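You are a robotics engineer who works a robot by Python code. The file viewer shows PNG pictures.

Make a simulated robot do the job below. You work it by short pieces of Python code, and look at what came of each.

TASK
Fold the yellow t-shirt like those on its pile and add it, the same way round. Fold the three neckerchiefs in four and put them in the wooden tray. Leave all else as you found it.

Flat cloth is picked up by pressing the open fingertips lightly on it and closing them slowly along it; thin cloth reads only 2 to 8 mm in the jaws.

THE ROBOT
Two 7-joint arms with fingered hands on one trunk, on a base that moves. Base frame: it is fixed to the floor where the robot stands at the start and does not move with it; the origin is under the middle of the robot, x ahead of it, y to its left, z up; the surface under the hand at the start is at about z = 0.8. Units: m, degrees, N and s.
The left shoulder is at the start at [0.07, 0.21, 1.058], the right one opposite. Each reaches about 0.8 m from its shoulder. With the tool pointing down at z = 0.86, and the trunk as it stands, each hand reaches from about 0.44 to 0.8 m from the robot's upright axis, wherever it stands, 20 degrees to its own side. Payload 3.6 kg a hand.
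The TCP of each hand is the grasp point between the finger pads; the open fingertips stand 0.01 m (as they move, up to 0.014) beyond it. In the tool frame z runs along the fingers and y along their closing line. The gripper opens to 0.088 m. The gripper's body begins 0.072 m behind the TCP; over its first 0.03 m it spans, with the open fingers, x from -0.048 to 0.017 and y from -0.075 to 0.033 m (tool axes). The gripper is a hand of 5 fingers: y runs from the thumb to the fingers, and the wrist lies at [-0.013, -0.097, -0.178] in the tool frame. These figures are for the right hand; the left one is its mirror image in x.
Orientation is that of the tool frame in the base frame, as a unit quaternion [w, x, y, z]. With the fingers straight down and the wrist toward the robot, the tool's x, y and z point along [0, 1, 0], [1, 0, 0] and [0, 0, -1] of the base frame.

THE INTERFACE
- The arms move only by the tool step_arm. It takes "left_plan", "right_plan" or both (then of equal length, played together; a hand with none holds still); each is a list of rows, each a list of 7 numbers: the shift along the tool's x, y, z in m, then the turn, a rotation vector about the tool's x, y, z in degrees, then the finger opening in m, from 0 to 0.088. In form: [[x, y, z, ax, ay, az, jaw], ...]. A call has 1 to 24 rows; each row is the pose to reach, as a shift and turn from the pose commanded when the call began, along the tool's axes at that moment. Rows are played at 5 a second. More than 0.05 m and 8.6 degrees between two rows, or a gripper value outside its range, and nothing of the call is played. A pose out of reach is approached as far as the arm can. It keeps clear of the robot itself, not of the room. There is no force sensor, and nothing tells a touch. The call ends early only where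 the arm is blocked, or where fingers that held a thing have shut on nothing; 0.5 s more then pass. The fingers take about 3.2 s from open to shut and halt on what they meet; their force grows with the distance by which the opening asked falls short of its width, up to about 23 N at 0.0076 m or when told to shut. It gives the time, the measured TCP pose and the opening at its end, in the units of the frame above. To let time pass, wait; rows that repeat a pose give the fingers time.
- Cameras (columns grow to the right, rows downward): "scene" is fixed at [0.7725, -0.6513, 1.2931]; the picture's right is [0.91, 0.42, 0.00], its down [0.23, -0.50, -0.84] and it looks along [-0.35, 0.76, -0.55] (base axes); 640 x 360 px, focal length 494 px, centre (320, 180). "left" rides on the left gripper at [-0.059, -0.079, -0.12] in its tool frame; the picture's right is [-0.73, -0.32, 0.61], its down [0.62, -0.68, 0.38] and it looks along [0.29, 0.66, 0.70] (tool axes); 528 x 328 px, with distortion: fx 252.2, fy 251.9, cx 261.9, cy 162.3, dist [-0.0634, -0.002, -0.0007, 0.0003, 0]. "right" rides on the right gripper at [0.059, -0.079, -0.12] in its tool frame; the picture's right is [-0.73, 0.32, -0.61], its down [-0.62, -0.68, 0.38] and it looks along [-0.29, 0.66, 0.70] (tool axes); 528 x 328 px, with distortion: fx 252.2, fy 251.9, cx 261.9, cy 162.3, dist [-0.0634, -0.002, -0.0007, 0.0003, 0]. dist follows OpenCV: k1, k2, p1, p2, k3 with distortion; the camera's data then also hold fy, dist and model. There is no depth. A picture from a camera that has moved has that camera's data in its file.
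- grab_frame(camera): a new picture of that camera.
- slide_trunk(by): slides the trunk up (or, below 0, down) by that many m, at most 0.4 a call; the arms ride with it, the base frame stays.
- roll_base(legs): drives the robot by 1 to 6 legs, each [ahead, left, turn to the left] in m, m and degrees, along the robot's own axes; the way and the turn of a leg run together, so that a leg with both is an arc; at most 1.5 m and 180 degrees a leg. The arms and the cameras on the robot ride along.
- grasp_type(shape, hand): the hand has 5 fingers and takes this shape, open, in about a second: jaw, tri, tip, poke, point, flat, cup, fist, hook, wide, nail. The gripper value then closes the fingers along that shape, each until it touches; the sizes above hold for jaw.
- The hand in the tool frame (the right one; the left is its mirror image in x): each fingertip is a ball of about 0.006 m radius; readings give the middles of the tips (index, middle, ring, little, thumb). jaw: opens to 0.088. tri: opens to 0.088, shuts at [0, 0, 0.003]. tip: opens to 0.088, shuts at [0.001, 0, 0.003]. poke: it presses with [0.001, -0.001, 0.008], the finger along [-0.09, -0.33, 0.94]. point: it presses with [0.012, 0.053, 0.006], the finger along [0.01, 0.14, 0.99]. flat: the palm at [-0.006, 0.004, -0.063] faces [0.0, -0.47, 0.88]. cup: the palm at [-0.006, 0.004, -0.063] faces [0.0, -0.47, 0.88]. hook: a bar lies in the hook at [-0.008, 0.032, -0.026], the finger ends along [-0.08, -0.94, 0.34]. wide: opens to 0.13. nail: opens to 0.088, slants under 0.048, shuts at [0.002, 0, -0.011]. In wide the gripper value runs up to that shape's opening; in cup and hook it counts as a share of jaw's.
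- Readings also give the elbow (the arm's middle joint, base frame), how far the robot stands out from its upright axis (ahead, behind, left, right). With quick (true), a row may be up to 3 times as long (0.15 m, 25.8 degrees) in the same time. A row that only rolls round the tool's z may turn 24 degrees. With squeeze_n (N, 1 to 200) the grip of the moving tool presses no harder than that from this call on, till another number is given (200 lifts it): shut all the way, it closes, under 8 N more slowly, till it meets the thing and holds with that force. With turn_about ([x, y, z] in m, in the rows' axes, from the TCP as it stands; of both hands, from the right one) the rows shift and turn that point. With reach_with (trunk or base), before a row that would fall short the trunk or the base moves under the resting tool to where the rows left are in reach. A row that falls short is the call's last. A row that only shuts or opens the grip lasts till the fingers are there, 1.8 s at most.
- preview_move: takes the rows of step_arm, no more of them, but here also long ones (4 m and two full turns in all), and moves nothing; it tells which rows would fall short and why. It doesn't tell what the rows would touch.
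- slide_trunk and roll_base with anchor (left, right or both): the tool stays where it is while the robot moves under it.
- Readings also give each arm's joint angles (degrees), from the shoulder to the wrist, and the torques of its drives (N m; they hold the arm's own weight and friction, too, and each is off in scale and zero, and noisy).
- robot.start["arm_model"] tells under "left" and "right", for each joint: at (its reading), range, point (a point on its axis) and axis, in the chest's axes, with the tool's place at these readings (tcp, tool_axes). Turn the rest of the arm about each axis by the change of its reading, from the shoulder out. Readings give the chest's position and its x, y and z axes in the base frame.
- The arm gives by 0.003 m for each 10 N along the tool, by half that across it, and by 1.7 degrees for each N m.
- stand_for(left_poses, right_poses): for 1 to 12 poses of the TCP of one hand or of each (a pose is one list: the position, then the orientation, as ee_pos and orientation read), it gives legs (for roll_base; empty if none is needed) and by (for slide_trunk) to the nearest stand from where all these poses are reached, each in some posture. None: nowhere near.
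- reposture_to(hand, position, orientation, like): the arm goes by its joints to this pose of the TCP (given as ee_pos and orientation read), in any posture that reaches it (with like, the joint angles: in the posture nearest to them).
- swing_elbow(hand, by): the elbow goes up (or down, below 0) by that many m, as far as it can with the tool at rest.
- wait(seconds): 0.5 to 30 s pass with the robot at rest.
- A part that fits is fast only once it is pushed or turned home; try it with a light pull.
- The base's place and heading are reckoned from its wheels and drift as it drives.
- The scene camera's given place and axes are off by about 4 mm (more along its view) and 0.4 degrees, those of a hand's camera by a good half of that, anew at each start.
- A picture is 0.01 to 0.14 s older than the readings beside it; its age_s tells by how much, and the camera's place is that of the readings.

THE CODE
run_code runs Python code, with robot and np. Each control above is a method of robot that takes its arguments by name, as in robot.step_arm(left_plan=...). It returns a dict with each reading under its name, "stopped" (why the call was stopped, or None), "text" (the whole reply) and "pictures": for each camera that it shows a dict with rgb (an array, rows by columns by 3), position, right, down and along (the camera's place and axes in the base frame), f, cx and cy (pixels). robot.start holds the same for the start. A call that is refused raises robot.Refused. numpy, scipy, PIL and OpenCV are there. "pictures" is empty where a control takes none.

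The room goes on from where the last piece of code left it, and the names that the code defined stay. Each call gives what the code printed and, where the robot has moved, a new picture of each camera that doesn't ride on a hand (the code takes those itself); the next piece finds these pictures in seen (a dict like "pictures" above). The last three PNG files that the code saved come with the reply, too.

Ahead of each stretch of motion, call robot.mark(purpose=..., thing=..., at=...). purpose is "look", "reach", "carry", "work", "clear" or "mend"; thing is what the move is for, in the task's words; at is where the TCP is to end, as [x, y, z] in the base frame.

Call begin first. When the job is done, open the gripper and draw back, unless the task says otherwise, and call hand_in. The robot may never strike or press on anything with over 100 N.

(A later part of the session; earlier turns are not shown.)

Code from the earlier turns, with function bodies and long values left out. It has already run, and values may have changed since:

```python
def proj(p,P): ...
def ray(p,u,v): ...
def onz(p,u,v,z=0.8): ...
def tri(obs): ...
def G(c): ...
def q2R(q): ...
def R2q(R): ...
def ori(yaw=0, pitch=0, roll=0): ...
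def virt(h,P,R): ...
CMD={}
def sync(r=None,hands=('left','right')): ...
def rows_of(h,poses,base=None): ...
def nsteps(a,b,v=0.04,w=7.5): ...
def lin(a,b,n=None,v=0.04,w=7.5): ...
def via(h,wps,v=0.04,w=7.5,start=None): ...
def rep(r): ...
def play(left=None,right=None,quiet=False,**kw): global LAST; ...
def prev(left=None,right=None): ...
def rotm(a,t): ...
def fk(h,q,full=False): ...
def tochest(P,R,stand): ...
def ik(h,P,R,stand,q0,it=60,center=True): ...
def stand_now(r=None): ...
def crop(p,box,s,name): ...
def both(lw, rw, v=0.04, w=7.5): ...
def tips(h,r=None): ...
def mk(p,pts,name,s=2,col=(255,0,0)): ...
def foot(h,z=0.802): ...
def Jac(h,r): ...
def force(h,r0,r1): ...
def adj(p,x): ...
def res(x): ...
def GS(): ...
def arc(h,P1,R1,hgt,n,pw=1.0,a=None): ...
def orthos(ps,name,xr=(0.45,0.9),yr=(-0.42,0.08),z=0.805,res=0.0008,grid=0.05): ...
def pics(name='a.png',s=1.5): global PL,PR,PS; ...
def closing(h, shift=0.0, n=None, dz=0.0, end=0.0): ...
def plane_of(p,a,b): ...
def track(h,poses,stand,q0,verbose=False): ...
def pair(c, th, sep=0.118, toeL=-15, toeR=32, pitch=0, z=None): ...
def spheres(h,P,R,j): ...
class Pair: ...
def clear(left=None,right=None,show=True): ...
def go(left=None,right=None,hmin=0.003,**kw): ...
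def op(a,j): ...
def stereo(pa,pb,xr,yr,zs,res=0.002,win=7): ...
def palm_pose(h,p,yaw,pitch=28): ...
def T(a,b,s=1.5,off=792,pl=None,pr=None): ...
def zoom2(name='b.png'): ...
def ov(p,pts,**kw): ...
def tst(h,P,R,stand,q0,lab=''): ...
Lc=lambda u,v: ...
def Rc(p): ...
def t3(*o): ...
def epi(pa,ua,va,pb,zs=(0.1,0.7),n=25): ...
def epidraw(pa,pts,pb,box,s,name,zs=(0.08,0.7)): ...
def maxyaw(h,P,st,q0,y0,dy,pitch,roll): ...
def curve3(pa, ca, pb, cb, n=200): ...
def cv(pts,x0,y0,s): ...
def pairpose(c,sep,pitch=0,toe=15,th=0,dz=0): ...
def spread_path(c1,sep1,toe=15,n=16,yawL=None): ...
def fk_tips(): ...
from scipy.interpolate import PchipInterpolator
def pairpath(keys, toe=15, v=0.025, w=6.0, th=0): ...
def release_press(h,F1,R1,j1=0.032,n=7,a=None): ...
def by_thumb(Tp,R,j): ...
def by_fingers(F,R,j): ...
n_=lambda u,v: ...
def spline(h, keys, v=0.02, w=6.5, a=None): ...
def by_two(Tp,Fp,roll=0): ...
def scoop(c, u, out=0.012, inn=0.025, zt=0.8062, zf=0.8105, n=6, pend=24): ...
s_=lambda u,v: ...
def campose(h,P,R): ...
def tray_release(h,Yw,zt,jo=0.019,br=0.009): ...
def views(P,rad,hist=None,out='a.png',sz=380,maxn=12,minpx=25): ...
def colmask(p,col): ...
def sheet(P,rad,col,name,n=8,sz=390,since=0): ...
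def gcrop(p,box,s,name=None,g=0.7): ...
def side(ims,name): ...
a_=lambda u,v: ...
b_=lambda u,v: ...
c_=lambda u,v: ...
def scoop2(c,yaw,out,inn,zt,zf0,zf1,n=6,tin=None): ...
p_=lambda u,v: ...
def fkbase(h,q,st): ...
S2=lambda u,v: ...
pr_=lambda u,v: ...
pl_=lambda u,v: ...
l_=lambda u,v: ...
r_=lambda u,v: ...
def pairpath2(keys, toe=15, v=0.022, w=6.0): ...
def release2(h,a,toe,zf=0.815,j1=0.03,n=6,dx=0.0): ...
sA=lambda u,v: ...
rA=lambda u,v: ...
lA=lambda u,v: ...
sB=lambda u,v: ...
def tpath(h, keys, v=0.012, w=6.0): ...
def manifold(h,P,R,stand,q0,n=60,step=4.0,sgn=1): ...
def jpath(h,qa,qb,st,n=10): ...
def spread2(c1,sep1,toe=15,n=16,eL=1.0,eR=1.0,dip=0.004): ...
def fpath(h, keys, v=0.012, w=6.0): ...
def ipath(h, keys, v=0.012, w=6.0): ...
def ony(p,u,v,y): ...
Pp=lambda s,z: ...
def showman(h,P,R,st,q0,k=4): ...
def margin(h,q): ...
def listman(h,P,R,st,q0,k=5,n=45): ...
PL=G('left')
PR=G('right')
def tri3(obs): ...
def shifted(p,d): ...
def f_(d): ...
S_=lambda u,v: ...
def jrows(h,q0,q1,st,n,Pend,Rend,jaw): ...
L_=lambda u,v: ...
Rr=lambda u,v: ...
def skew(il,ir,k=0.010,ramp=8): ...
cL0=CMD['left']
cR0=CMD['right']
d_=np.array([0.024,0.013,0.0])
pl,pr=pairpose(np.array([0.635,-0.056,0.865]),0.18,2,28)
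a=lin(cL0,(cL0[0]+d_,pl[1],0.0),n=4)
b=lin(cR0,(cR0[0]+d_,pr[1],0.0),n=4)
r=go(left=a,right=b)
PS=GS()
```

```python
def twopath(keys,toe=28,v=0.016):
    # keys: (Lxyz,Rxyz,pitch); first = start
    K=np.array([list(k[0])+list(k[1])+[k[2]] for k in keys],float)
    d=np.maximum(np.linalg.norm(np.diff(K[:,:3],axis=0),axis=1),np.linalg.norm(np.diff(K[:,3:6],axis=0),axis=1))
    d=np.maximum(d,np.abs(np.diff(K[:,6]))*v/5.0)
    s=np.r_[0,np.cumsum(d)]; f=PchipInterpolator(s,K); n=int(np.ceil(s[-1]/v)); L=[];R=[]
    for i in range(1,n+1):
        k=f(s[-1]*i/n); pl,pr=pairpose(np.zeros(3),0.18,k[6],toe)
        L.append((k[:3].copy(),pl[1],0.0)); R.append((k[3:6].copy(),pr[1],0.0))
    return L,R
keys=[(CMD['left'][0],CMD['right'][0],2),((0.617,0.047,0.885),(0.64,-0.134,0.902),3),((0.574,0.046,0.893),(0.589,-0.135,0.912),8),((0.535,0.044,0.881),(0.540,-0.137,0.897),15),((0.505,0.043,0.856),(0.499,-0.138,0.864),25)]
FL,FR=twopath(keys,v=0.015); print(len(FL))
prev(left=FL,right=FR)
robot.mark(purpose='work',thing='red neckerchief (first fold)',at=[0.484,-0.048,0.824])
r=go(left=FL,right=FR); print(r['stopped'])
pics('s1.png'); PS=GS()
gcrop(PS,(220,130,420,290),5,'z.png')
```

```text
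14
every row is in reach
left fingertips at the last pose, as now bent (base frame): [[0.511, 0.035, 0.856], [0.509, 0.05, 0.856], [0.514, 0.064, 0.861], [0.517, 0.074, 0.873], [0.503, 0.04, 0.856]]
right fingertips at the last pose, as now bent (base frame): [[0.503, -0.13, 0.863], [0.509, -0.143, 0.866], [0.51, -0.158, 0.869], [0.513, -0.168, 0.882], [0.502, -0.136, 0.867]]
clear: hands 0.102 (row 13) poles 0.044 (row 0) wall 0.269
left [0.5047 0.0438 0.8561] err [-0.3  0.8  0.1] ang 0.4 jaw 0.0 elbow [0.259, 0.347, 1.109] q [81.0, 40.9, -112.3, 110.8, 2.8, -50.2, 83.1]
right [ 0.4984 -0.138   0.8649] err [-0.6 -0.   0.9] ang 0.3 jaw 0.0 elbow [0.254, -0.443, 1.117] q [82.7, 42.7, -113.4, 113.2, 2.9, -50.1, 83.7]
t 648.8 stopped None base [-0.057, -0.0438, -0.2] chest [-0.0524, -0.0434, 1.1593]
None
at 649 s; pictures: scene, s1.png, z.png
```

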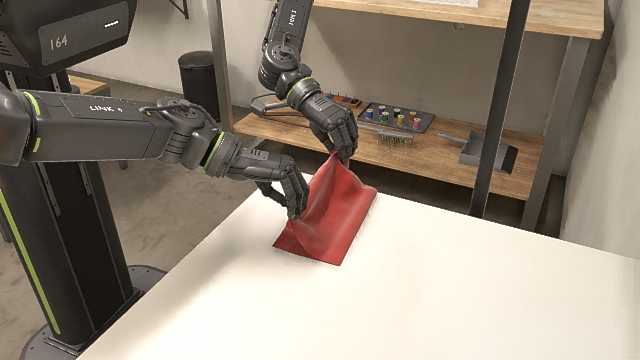

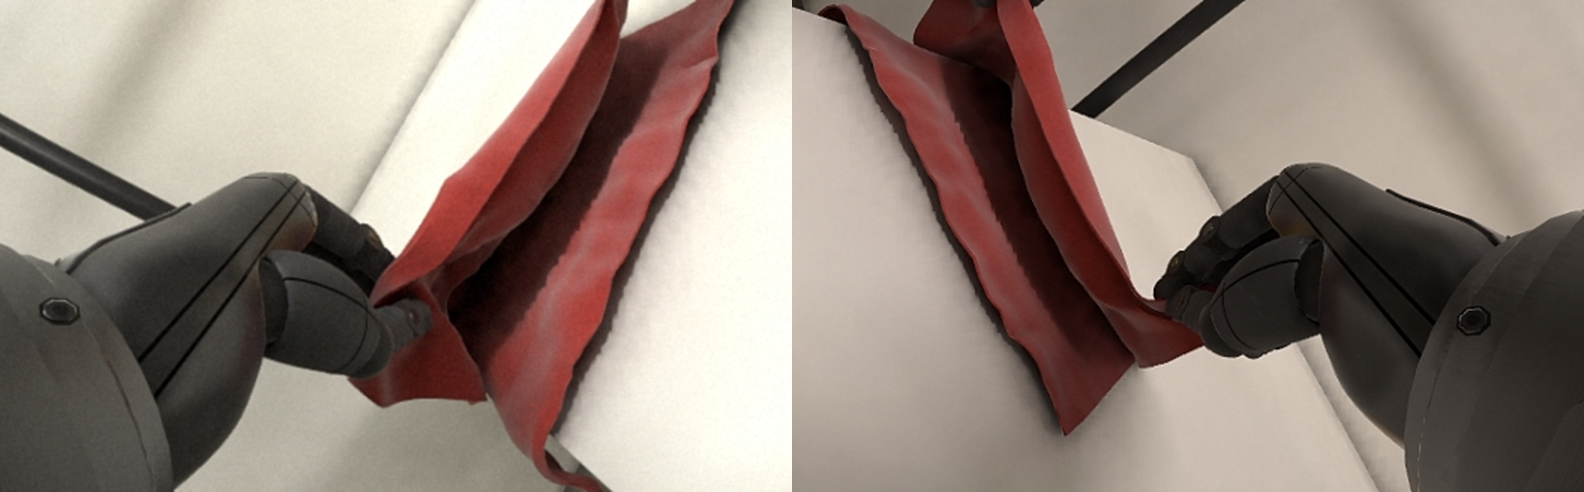

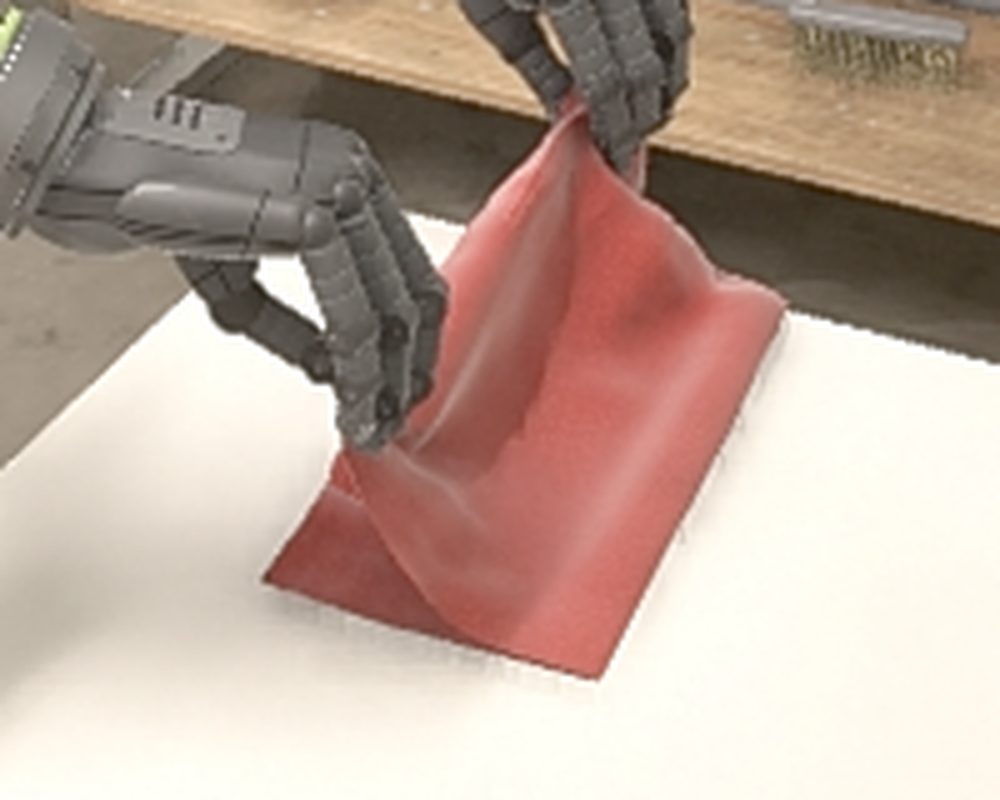

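```python
Sx=lambda u,v:(PS,220+u/5,130+v/5)
print('hem R',onz(*Sx(263,580),0.807).round(4),'fold R',onz(*Sx(600,680),0.807).round(4),'fold L',onz(*Sx(785,305),0.808).round(4))
print('hem R (Rcam)',onz(PR,(1065-792)/1.5,435/1.5,0.807).round(4), tri3([Sx(263,580),(PR,(1065-792)/1.5,435/1.5)]))
print('hem Rcam',[onz(PR,(u-792)/1.5,v/1.5,0.809).round(3) for u,v in [(1012,335),(960,240),(930,165),(875,75),(845,20),(825,10)]])
print('hem Lcam',[onz(PL,u/1.5,v/1.5,0.809).round(3) for u,v in [(718,60),(675,160),(610,290),(570,380),(545,450),(560,475),(598,490)]])
print('top-left corner',tri3([(PL,485/1.5,402/1.5),(PR,(915-792)/1.5,42/1.5)]))
a=gcrop(PL,(220,150,420,328),4.2); b=gcrop(PR,(0,0,180,110),4.2)
side([a,b],'z.png')
```

```text
hem R [ 0.4732 -0.1595  0.807 ] fold R [ 0.5823 -0.1564  0.807 ] fold L [0.5664 0.0492 0.808 ]
hem R (Rcam) [ 0.4769 -0.159   0.807 ] (array([ 0.4745, -0.1594,  0.8083]), array([0.0013, 0.0013]))
hem Rcam [array([ 0.476, -0.113,  0.809]), array([ 0.475, -0.068,  0.809]), array([ 0.478, -0.031,  0.809]), array([0.472, 0.016, 0.809]), array([0.468, 0.046, 0.809]), array([0.46 , 0.048, 0.809])]
hem Lcam [array([ 0.466, -0.103,  0.809]), array([ 0.465, -0.057,  0.809]), array([ 0.466, -0.002,  0.809]), array([0.463, 0.034, 0.809]), array([0.459, 0.058, 0.809]), array([0.45 , 0.061, 0.809]), array([0.437, 0.057, 0.809])]
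top-left corner (array([0.5157, 0.0649, 0.7945]), array([0.003, 0.003]))
at 649 s; pictures: z.png
```

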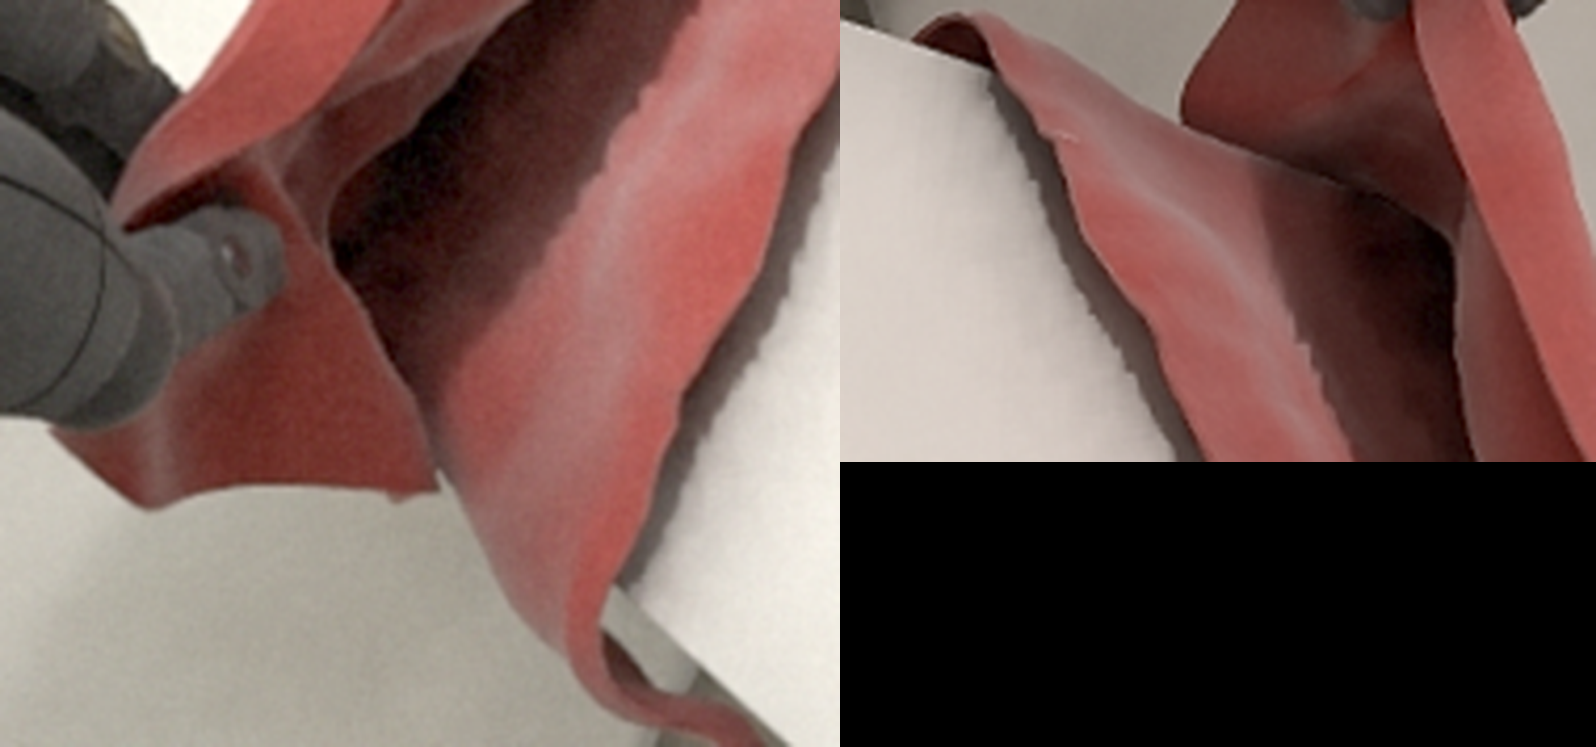

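```python
pts=[(343,440),(350,470),(375,530),(420,598),(470,640),(530,660),(600,680)]
for yy in (-0.157,-0.150):
    X=np.array([ony(*Sx(u,v),yy) for u,v in pts]); print(X.round(3).tolist(), np.linalg.norm(np.diff(X,axis=0),axis=1).sum())
print('R edge',tri3([Sx(420,598),(PR,(1140-792)/1.5,367/1.5)]), tri3([Sx(395,560),(PR,(1140-792)/1.5,367/1.5)]))
Lx=lambda u,v:(PL,220+u/4.2,150+v/4.2)
Rx=lambda u,v:(PR,(u-840)/4.2,v/4.2)
cL=cv([(610,585),(600,630),(610,670),(650,695),(720,705),(760,745)],220,150,4.2)
cR=cv([(155,65),(140,35),(120,25),(95,25),(75,38)],0,0,4.2)
print([ (np.round(x[0],3).tolist(),x[1]) for x in curve3(PL,cL,PR,cR)])
print('table edge',onz(*Lx(640,605),0.8).round(4),onz(*Lx(790,742),0.8).round(4),onz(*Rx(850,22),0.8).round(4),onz(*Rx(985,65),0.8).round(4))
# lip edge
cL=cv([(378,305),(430,272),(470,215),(520,150),(560,85),(590,30),(603,2)],0,0,1.5)
cR=cv([(998-792,5),(1015-792,60),(1045-792,125),(1075-792,195),(1110-792,250),(1130-792,285),(1150-792,302)],0,0,1.5)
print([ (np.round(x[0],3).tolist(),x[1]) for x in curve3(PL,cL,PR,cR)])
gcrop(PS,(260,180,350,275),10,'z.png')
```

```text
[[0.501, -0.157, 0.867], [0.503, -0.157, 0.857], [0.511, -0.157, 0.838], [0.525, -0.157, 0.817], [0.541, -0.157, 0.807], [0.561, -0.157, 0.807], [0.583, -0.157, 0.808]] 0.11694310389318018
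[[0.497, -0.15, 0.861], [0.499, -0.15, 0.851], [0.507, -0.15, 0.831], [0.521, -0.15, 0.81], [0.538, -0.15, 0.8], [0.557, -0.15, 0.8], [0.58, -0.15, 0.801]] 0.11872236897373012
R edge (array([ 0.5267, -0.158 ,  0.8198]), array([0.0016, 0.0016])) (array([ 0.5165, -0.1551,  0.8276]), array([0.0006, 0.0006]))
[([0.464, 0.054, 0.806], 0.0), ([0.467, 0.061, 0.8], 0.0), ([0.468, 0.066, 0.793], 0.0004), ([0.465, 0.065, 0.792], 0.0031), ([0.459, 0.059, 0.796], 0.0066), ([0.456, 0.059, 0.795], 0.0095)]
table edge [0.463  0.0548 0.8   ] [0.4387 0.0559 0.8   ] [0.4533 0.0556 0.8   ] [0.4746 0.0556 0.8   ]
[([0.526, 0.047, 0.856], 0.0048), ([0.523, 0.023, 0.848], 0.0), ([0.529, -0.011, 0.841], 0.0), ([0.541, -0.058, 0.827], 0.0009), ([0.501, -0.072, 0.849], 0.0022), ([0.479, -0.08, 0.862], 0.0024), ([0.47, -0.083, 0.867], 0.0022)]
at 649 s; pictures: z.png
```

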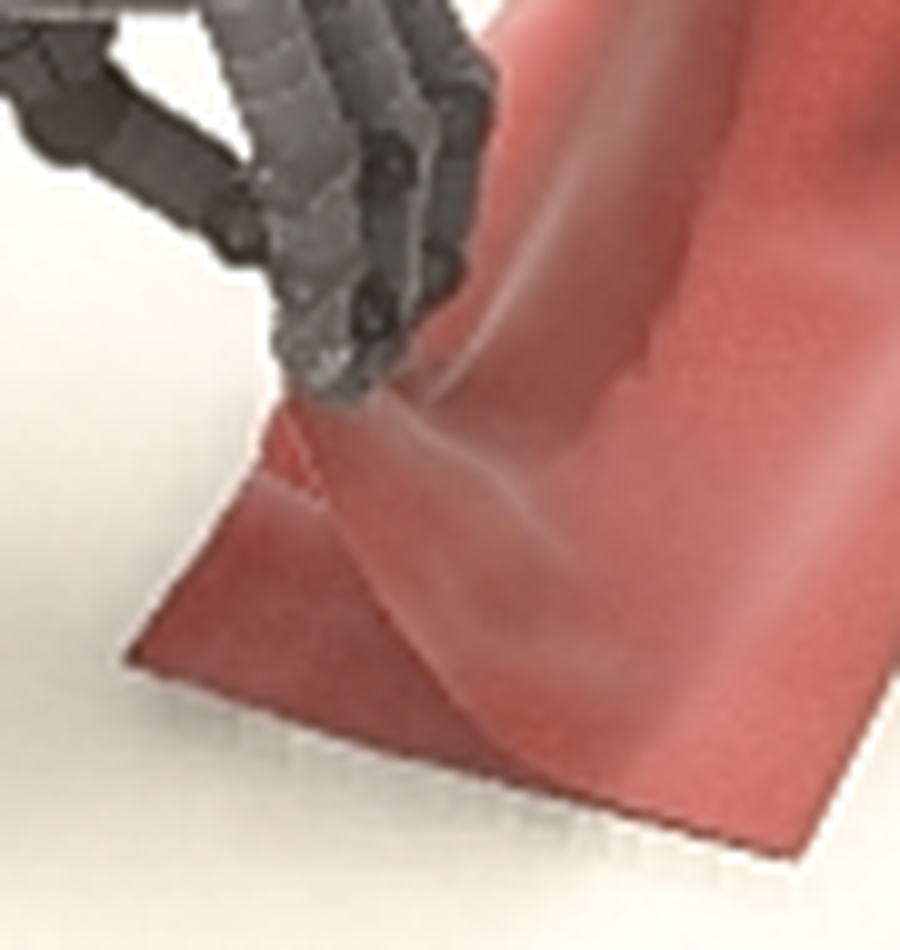

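```python
keys=[(CMD['left'][0],CMD['right'][0],25),((0.489,0.0425,0.843),(0.482,-0.139,0.847),30),((0.482,0.042,0.824),(0.474,-0.140,0.822),33)]
FL,FR=twopath(keys,v=0.009); print(len(FL))
prev(left=FL,right=FR)
robot.mark(purpose='work',thing='red neckerchief (first fold)',at=[0.478,-0.049,0.823])
r=go(left=FL,right=FR); print(r['stopped'])
pics('s1.png'); PS=GS()
gcrop(PS,(220,130,420,290),5,'z.png')
for h,t in (('left',-28),('right',28)):
    rr=release2(h,CMD[h],t,zf=0.822,j1=0.034,n=8)
    for P,R,j in rr:
        print(h,P.round(3),R.as_matrix()[:,2].round(2),round(j,3),'thumb',(P+R.apply([0,-j/2-0.006,0.002])).round(3),'fing',(P+R.apply([0,j/2+0.006,0.003])).round(3))
```

```text
6
every row is in reach
left fingertips at the last pose, as now bent (base frame): [[0.487, 0.035, 0.824], [0.485, 0.049, 0.824], [0.49, 0.063, 0.83], [0.491, 0.073, 0.842], [0.481, 0.039, 0.823]]
right fingertips at the last pose, as now bent (base frame): [[0.478, -0.132, 0.821], [0.484, -0.145, 0.825], [0.485, -0.16, 0.828], [0.485, -0.171, 0.841], [0.477, -0.138, 0.825]]
clear: hands 0.103 (row 0) poles 0.195 (row 0) wall 0.446
left [0.4812 0.0431 0.8248] err [-0.8  1.1  0.8] ang 0.3 jaw 0.0 elbow [0.245, 0.349, 1.066] q [70.3, 41.5, -111.4, 112.0, -17.4, -56.8, 89.3]
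right [ 0.4729 -0.1397  0.8228] err [-1.1  0.3  0.8] ang 0.2 jaw 0.0 elbow [0.237, -0.445, 1.068] q [70.4, 43.4, -112.5, 113.5, -19.3, -56.3, 90.5]
t 651.0 stopped None base [-0.057, -0.0438, -0.2] chest [-0.0527, -0.0434, 1.1593]
None
left [0.48  0.043 0.824] [ 0.42  0.01 -0.91] 0.004 thumb [0.475 0.047 0.819] fing [0.488 0.039 0.824]
left [0.479 0.044 0.824] [ 0.29  0.02 -0.96] 0.008 thumb [0.471 0.049 0.82 ] fing [0.488 0.039 0.824]
left [0.477 0.045 0.825] [ 0.16  0.03 -0.99] 0.013 thumb [0.467 0.051 0.822] fing [0.488 0.039 0.824]
left [0.475 0.046 0.826] [ 0.02  0.03 -1.  ] 0.017 thumb [0.463 0.053 0.824] fing [0.488 0.039 0.823]
left [0.474 0.047 0.828] [-0.08  0.04 -1.  ] 0.021 thumb [0.459 0.055 0.827] fing [0.488 0.039 0.823]
left [0.472 0.048 0.828] [-0.08  0.04 -1.  ] 0.026 thumb [0.455 0.057 0.827] fing [0.488 0.039 0.823]
left [0.47  0.049 0.828] [-0.08  0.04 -1.  ] 0.03 thumb [0.452 0.059 0.827] fing [0.488 0.039 0.823]
left [0.468 0.05  0.827] [-0.08  0.04 -1.  ] 0.034 thumb [0.448 0.061 0.828] fing [0.488 0.039 0.822]
right [ 0.472 -0.141  0.822] [ 0.42 -0.01 -0.91] 0.004 thumb [ 0.467 -0.145  0.817] fing [ 0.48  -0.137  0.822]
right [ 0.471 -0.142  0.823] [ 0.29 -0.02 -0.96] 0.008 thumb [ 0.463 -0.147  0.818] fing [ 0.48  -0.137  0.822]
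right [ 0.469 -0.143  0.824] [ 0.16 -0.03 -0.99] 0.013 thumb [ 0.459 -0.149  0.82 ] fing [ 0.48  -0.137  0.822]
right [ 0.467 -0.144  0.825] [ 0.02 -0.03 -1.  ] 0.017 thumb [ 0.455 -0.151  0.823] fing [ 0.48  -0.137  0.822]
right [ 0.466 -0.145  0.827] [-0.08 -0.04 -1.  ] 0.021 thumb [ 0.451 -0.153  0.826] fing [ 0.48  -0.137  0.822]
right [ 0.464 -0.146  0.827] [-0.08 -0.04 -1.  ] 0.026 thumb [ 0.447 -0.155  0.827] fing [ 0.48  -0.137  0.822]
right [ 0.462 -0.147  0.827] [-0.08 -0.04 -1.  ] 0.03 thumb [ 0.444 -0.157  0.827] fing [ 0.48  -0.137  0.822]
right [ 0.46  -0.148  0.827] [-0.08 -0.04 -1.  ] 0.034 thumb [ 0.44  -0.159  0.828] fing [ 0.48  -0.137  0.822]
at 651 s; pictures: scene, s1.png, z.png
```

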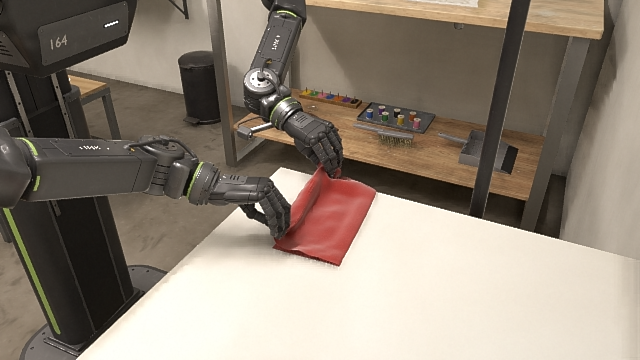

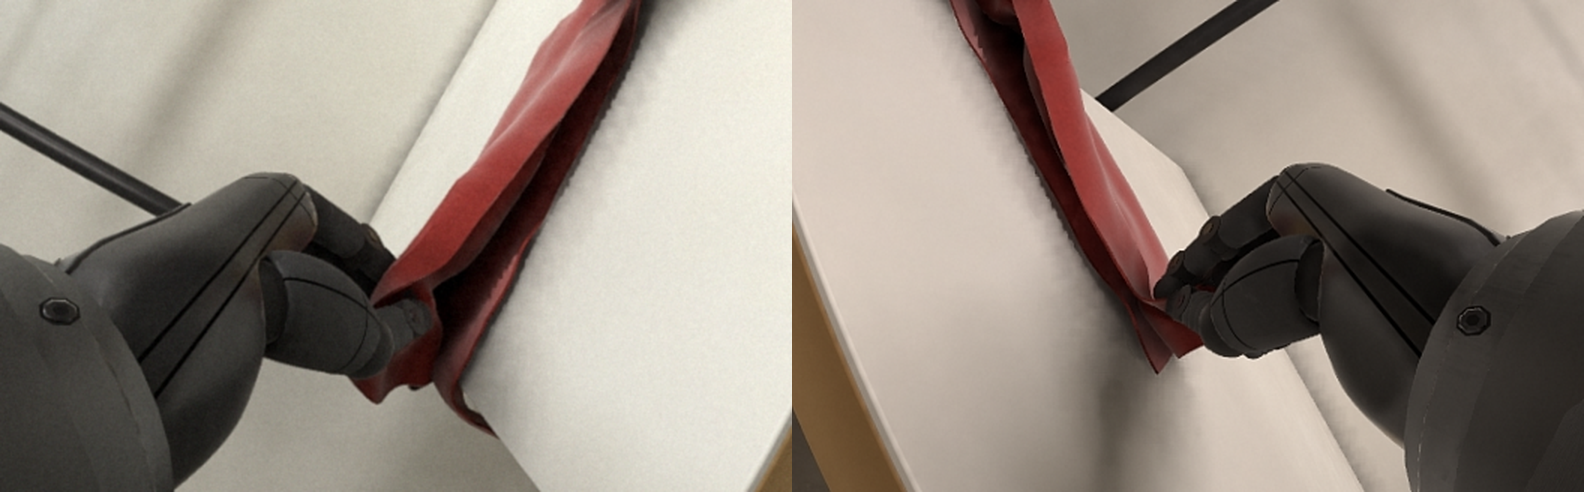

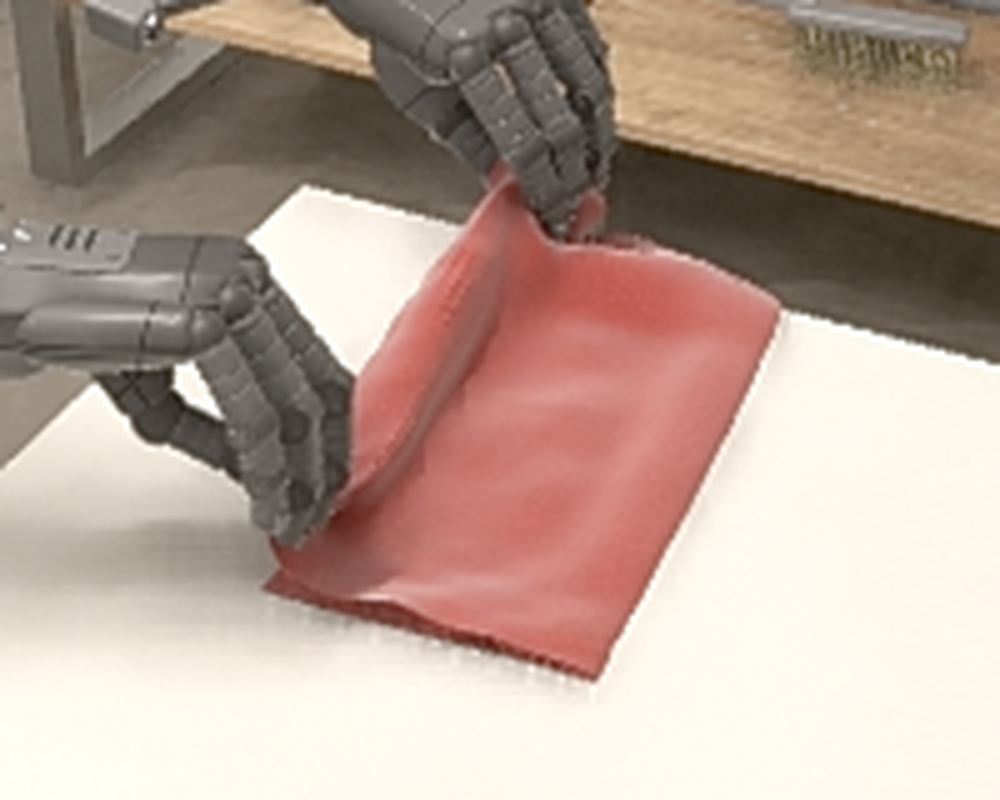

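```python
a=gcrop(PL,(240,0,440,230),4.2); b=gcrop(PR,(90,0,290,260),3.8)
side([a,b],'z.png')
gcrop(PS,(260,150,350,260),9,'z2.png')
```

```text
at 651 s; pictures: z.png, z2.png
```

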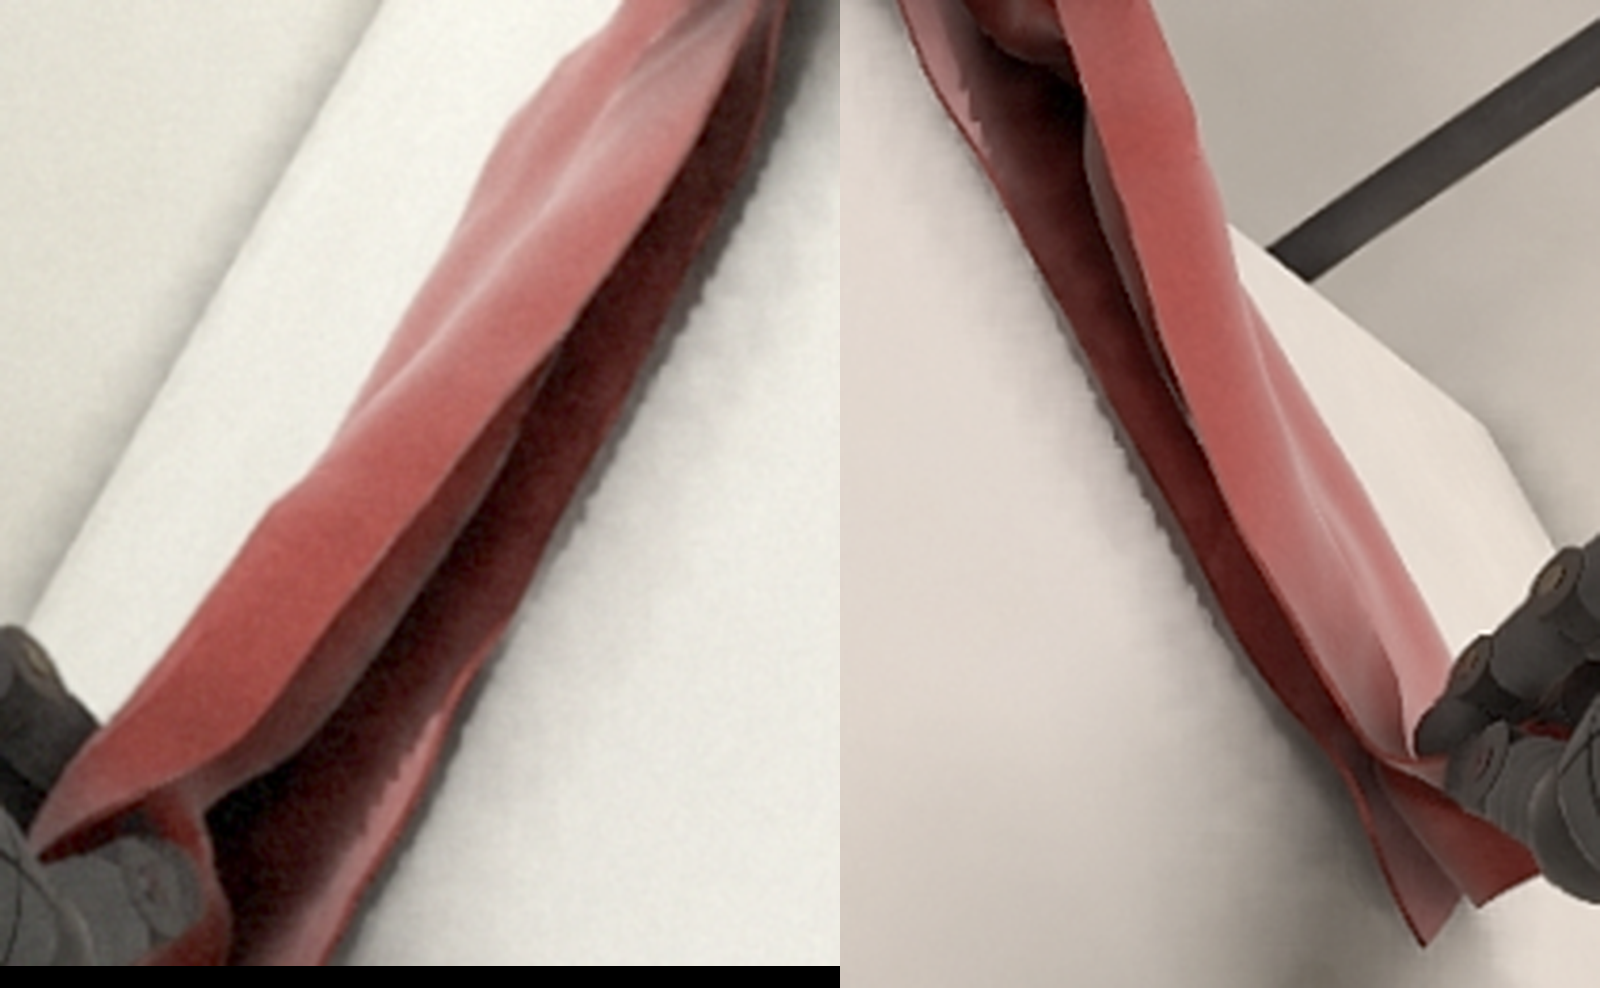

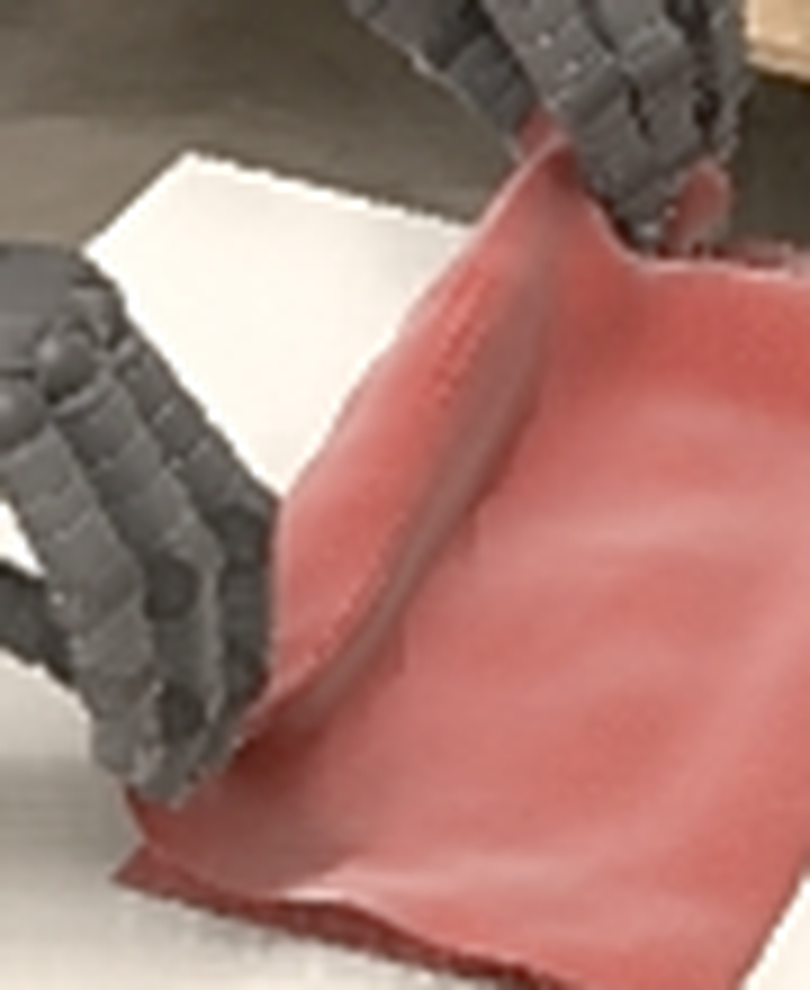

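```python
lipL=cv([(40,858),(150,800),(240,735),(340,600),(430,490),(565,330),(640,200),(700,115),(750,5)],240,0,4.2)
lipR=cv([(220,10),(250,100),(290,220),(330,350),(385,490),(420,570),(490,690),(535,755)],90,0,3.8)
lipS=cv([(545,145),(480,215),(420,300),(350,400),(300,480),(280,520)],260,150,9)
print('lip L-S',[ (np.round(x[0],3).tolist(),x[1]) for x in curve3(PS,lipS,PL,lipL)])
print('lip R-S',[ (np.round(x[0],3).tolist(),x[1]) for x in curve3(PS,lipS,PR,lipR)])
crS=cv([(545,170),(500,280),(450,420),(400,530),(345,630),(290,690)],260,150,9)
crL=cv([(60,800),(160,660),(275,505),(330,455),(420,360),(520,245),(620,100),(680,20)],240,0,4.2)
print('crest',[ (np.round(x[0],3).tolist(),x[1]) for x in curve3(PS,crS,PL,crL)])
print('hem',[onz(PL,240+u/4.2,v/4.2,0.808).round(3).tolist() for u,v in [(340,950),(440,760),(510,615),(600,440),(690,270),(760,120)]])
```

```text
lip L-S [([0.461, 0.037, 0.839], 0.0), ([0.455, 0.019, 0.831], 0.0001), ([0.455, -0.007, 0.827], 0.0001), ([0.455, -0.036, 0.821], 0.0), ([0.456, -0.059, 0.818], 0.0001), ([0.458, -0.071, 0.816], 0.0)]
lip R-S [([0.47, 0.018, 0.839], 0.0113), ([0.462, 0.006, 0.836], 0.0044), ([0.458, -0.013, 0.831], 0.0), ([0.458, -0.042, 0.826], 0.0), ([0.458, -0.064, 0.822], 0.0001), ([0.46, -0.075, 0.82], 0.0001)]
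crest [([0.467, 0.024, 0.842], 0.0001), ([0.472, -0.008, 0.837], 0.0), ([0.478, -0.042, 0.827], 0.0001), ([0.481, -0.068, 0.82], 0.0001), ([0.483, -0.095, 0.816], 0.0001), ([0.481, -0.112, 0.814], 0.0001)]
hem [[0.451, 0.035, 0.808], [0.451, 0.009, 0.808], [0.453, -0.011, 0.808], [0.453, -0.037, 0.808], [0.452, -0.062, 0.808], [0.453, -0.087, 0.808]]
at 651 s; pictures: none, as the robot has not moved
```

```python
keys=[(CMD['left'][0],CMD['right'][0],33),((0.471,0.042,0.825),(0.463,-0.141,0.823),33)]
FL,FR=twopath(keys,v=0.004); print(len(FL))
rr=release2('right',FR[-1],28,zf=0.822,j1=0.030,n=7)
rr=[(P+np.array([0,-0.004*max(0,i-2),0]),R,j) for i,(P,R,j) in enumerate(rr)]
e=rr[-1]; rr+=lin(e,(e[0]+np.array([0,-0.014,0.016]),e[1],0.030),n=2)
Lp=FL+[FL[-1]]*len(rr); Rp_=FR+rr
prev(left=Lp,right=Rp_)
robot.mark(purpose='work',thing='red neckerchief (first fold)',at=[0.467,-0.05,0.824])
r=go(left=FL,right=FR); print(r['stopped'])
robot.mark(purpose='clear',thing='red neckerchief',at=rr[-1][0].round(3).tolist())
r=go(right=rr); print(r['stopped']); print(r['right_fingertips'])
pics('s1.png'); PS=GS()
gcrop(PS,(220,130,420,290),5,'z.png')
```

```text
3
every row is in reach
left fingertips at the last pose, as now bent (base frame): [[0.476, 0.035, 0.825], [0.474, 0.049, 0.825], [0.479, 0.063, 0.831], [0.48, 0.073, 0.843], [0.47, 0.039, 0.824]]
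right fingertips at the last pose, as now bent (base frame): [[0.454, -0.17, 0.84], [0.461, -0.183, 0.84], [0.463, -0.198, 0.843], [0.471, -0.208, 0.854], [0.455, -0.176, 0.844]]
clear: hands 0.104 (row 0) poles 0.217 (row 0) wall 0.469
left [0.4701 0.0425 0.8255] err [-0.9  0.5  0.5] ang 0.3 jaw 0.0 elbow [0.243, 0.351, 1.067] q [70.7, 41.9, -112.5, 114.3, -17.9, -58.8, 89.6]
right [ 0.4624 -0.1406  0.824 ] err [-0.6  0.4  1. ] ang 0.2 jaw 0.0 elbow [0.236, -0.448, 1.07] q [71.0, 44.0, -113.9, 115.8, -19.8, -58.1, 91.0]
t 652.4 stopped None base [-0.057, -0.0438, -0.2] chest [-0.0526, -0.0435, 1.1586]
None
clear: hands 0.106 (row 0) poles 0.225 (row 0) wall 0.465
Traceback (most recent call last):
  File "code318", line 11, in <module>
    r=go(right=rr); print(r['stopped']); print(r['right_fingertips'])
  File "code56", line 23, in go
    return play(left,right,**kw)
  File "code4", line 41, in play
    r=robot.step_arm(**args,**kw); LAST=r
Refused: row 1 steps farther than a row can; nothing moved
at 652 s; pictures: scene
```

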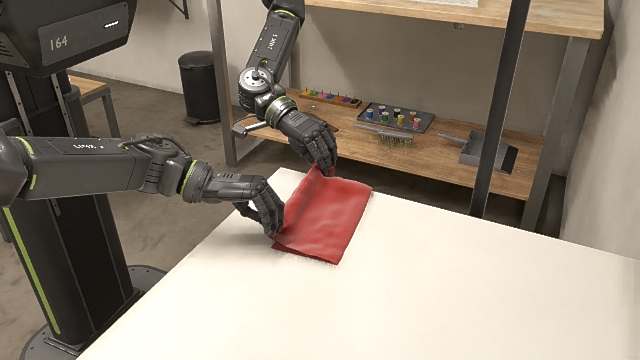

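```python
pics('s1.png'); PS=GS()
gcrop(PS,(220,130,420,290),5,'z.png')
rr=release2('right',CMD['right'],28,zf=0.822,j1=0.032,n=8)
rr=[(P+np.array([0,-0.004*max(0,i-3),0]),R,j) for i,(P,R,j) in enumerate(rr)]
e=rr[-1]; rr+=lin(e,(e[0]+np.array([0,-0.014,0.016]),e[1],0.032),n=2)
a=CMD['right']
for b in rr:
    print(b[0].round(3), round(np.linalg.norm(b[0]-a[0]),3), round(np.degrees((a[1].inv()*b[1]).magnitude()),1),round(b[2],3)); a=b
```

```text
[ 0.461 -0.142  0.823] 0.002 8.0 0.004
[ 0.46  -0.143  0.824] 0.002 8.0 0.008
[ 0.458 -0.144  0.825] 0.002 8.0 0.012
[ 0.457 -0.145  0.826] 0.002 8.0 0.016
[ 0.456 -0.15   0.827] 0.005 5.6 0.02
[ 0.454 -0.154  0.827] 0.005 0.0 0.024
[ 0.452 -0.159  0.827] 0.005 0.0 0.028
[ 0.45  -0.164  0.827] 0.005 0.0 0.032
[ 0.45  -0.171  0.835] 0.011 0.0 0.032
[ 0.45  -0.178  0.843] 0.011 0.0 0.032
at 652 s; pictures: s1.png, z.png
```

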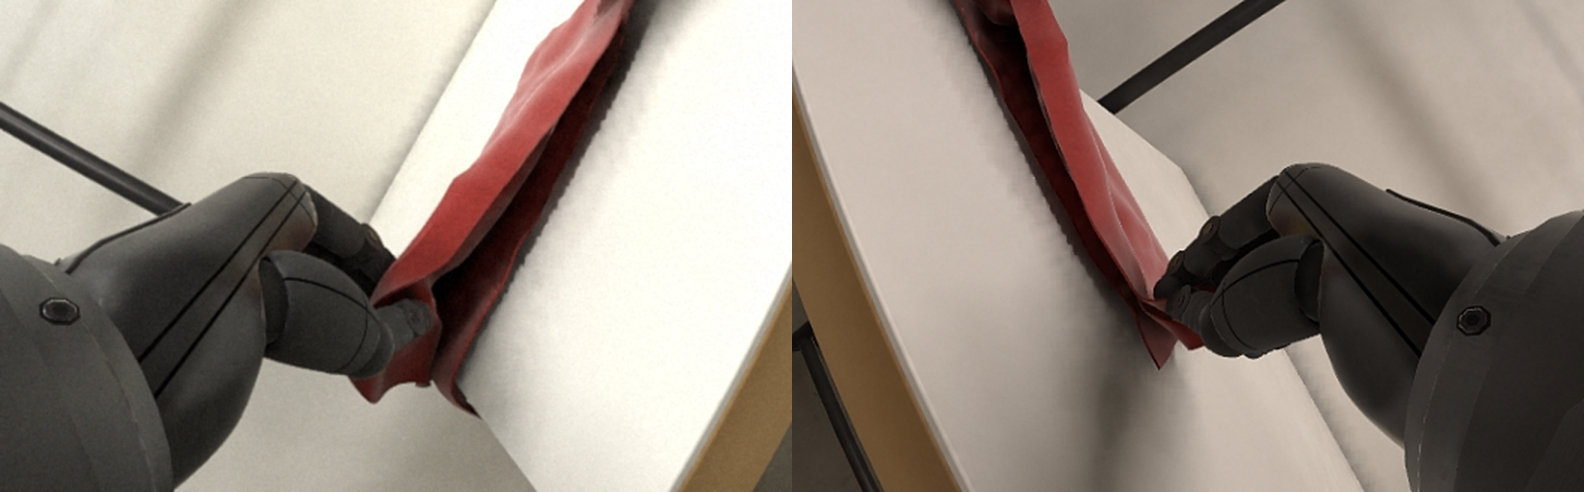

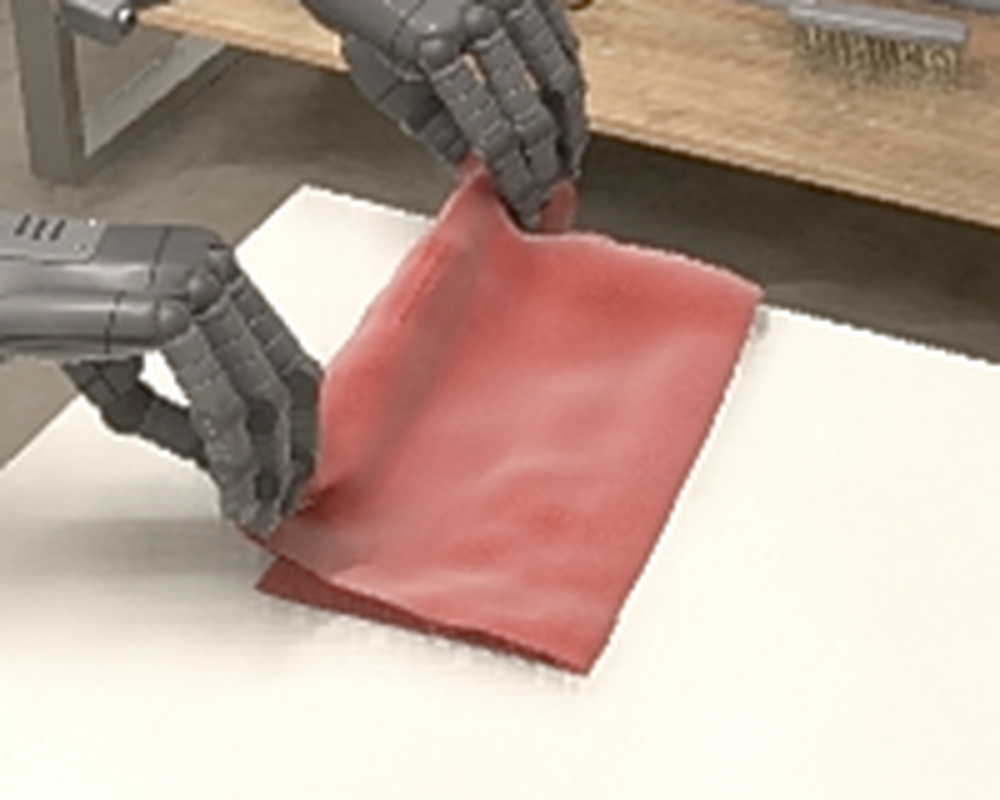

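```python
robot.mark(purpose='clear',thing='red neckerchief',at=rr[-1][0].round(3).tolist())
r=go(right=rr); print(r['stopped']); print(r['right_fingertips'])
pics('s1.png'); PS=GS()
gcrop(PS,(220,130,420,290),5,'z.png')
```

```text
clear: hands 0.105 (row 0) poles 0.225 (row 0) wall 0.465
left [0.4701 0.0428 0.8256] err [-0.9  0.8  0.6] ang 0.2 jaw 0.0 elbow [0.243, 0.351, 1.068] q [70.4, 41.9, -112.5, 114.1, -18.2, -58.6, 89.9]
right [ 0.4507 -0.1787  0.8439] err [ 0.4 -0.4  0.5] ang 0.2 jaw 0.0318 elbow [0.253, -0.447, 1.176] q [97.5, 43.3, -124.5, 109.9, 53.3, -38.7, 59.1]
t 655.4 stopped None base [-0.057, -0.0438, -0.2] chest [-0.0525, -0.0436, 1.1605]
None
[[0.0051, 0.0225, 0.003], [-0.0093, 0.0222, 0.0032], [-0.0234, 0.0236, 0.0013], [-0.0363, 0.0245, -0.0103], [0.0002, -0.0229, 0.003]]
at 655 s; pictures: scene, s1.png, z.png
```

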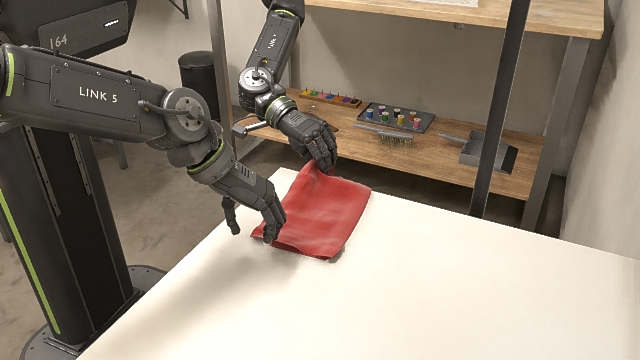

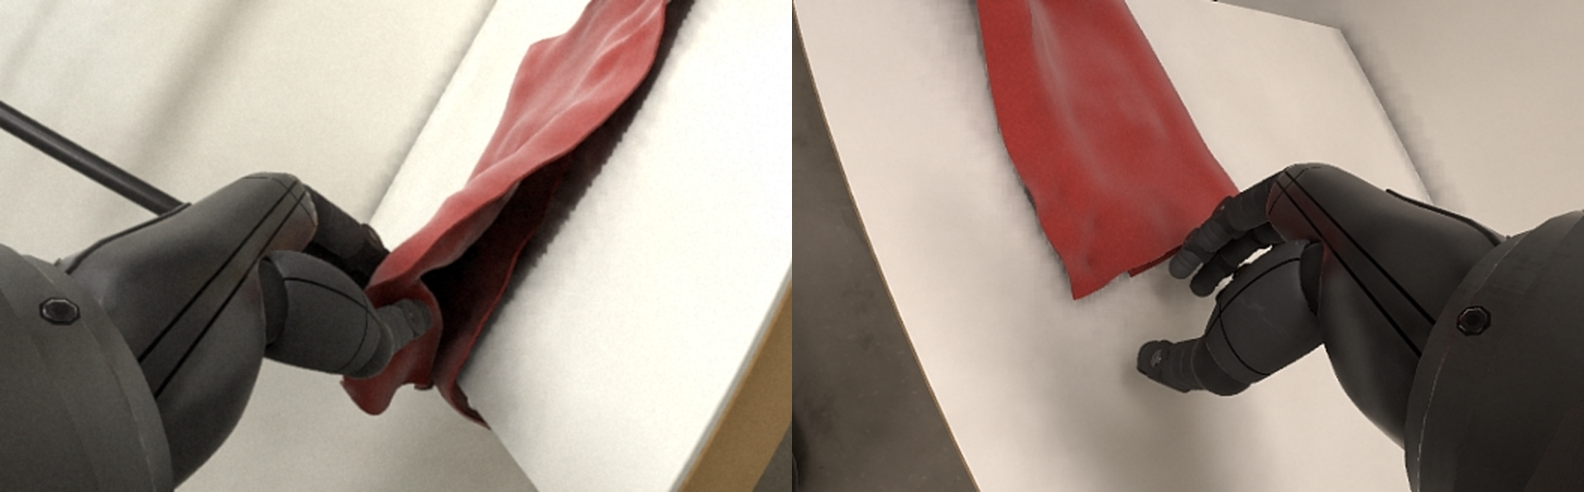

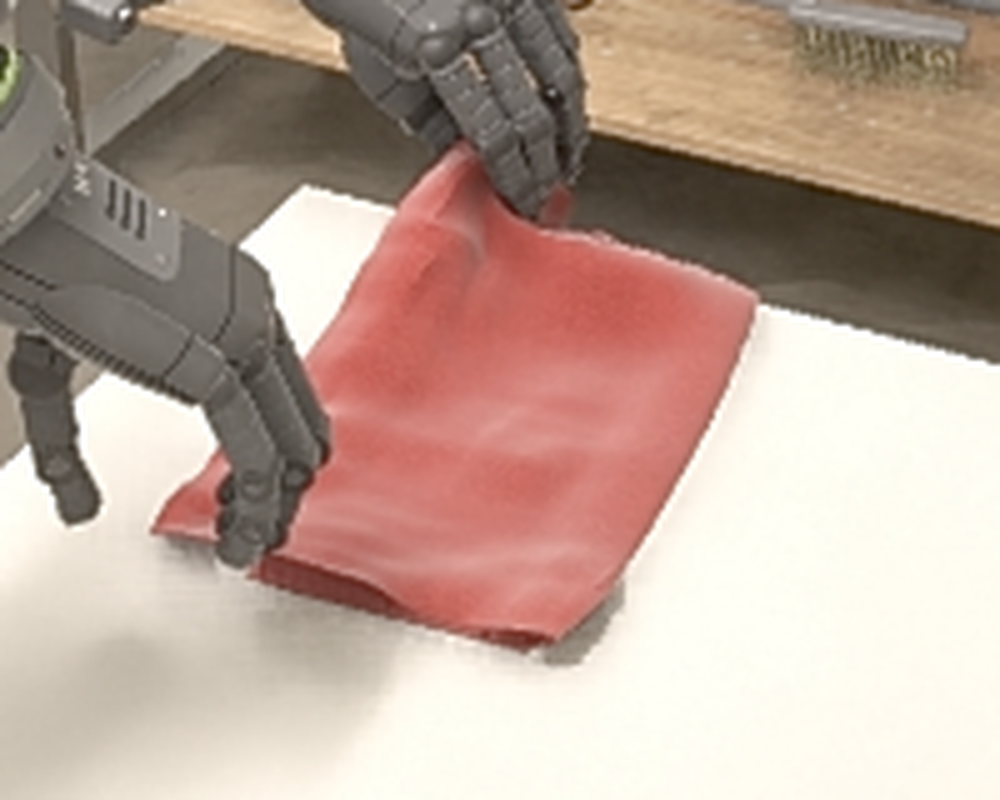

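```python
orthos([PS,PR],'o.png',xr=(0.38,0.64),yr=(-0.21,0.11),z=0.807,res=0.0005,grid=0.05)
for n,uv in dict(topR=(152,530),hemR=(250,575),foldR=(535,650),foldR2=(560,637),foldR3=(625,570),foldL=(758,297)).items(): print(n,onz(*Sx(*uv),0.807).round(3))
print('topR',tri3([Sx(152,530),(PR,(1074-792)/1.5,298/1.5)]),'hemR',tri3([Sx(250,575),(PR,(1131-792)/1.5,277/1.5)]))
a=gcrop(PR,(110,0,330,220),4.2); b=gcrop(PL,(220,0,460,300),3.1)
side([a,b],'z.png')
```

```text
topR [ 0.43  -0.153  0.807]
hemR [ 0.468 -0.159  0.807]
foldR [ 0.56  -0.153  0.807]
foldR2 [ 0.565 -0.144  0.807]
foldR3 [ 0.57  -0.108  0.807]
foldL [0.556 0.051 0.807]
topR (array([ 0.4318, -0.154 ,  0.8084]), array([0.001, 0.001])) hemR (array([ 0.4668, -0.1564,  0.8043]), array([0., 0.]))
at 655 s; pictures: o.png, z.png
```

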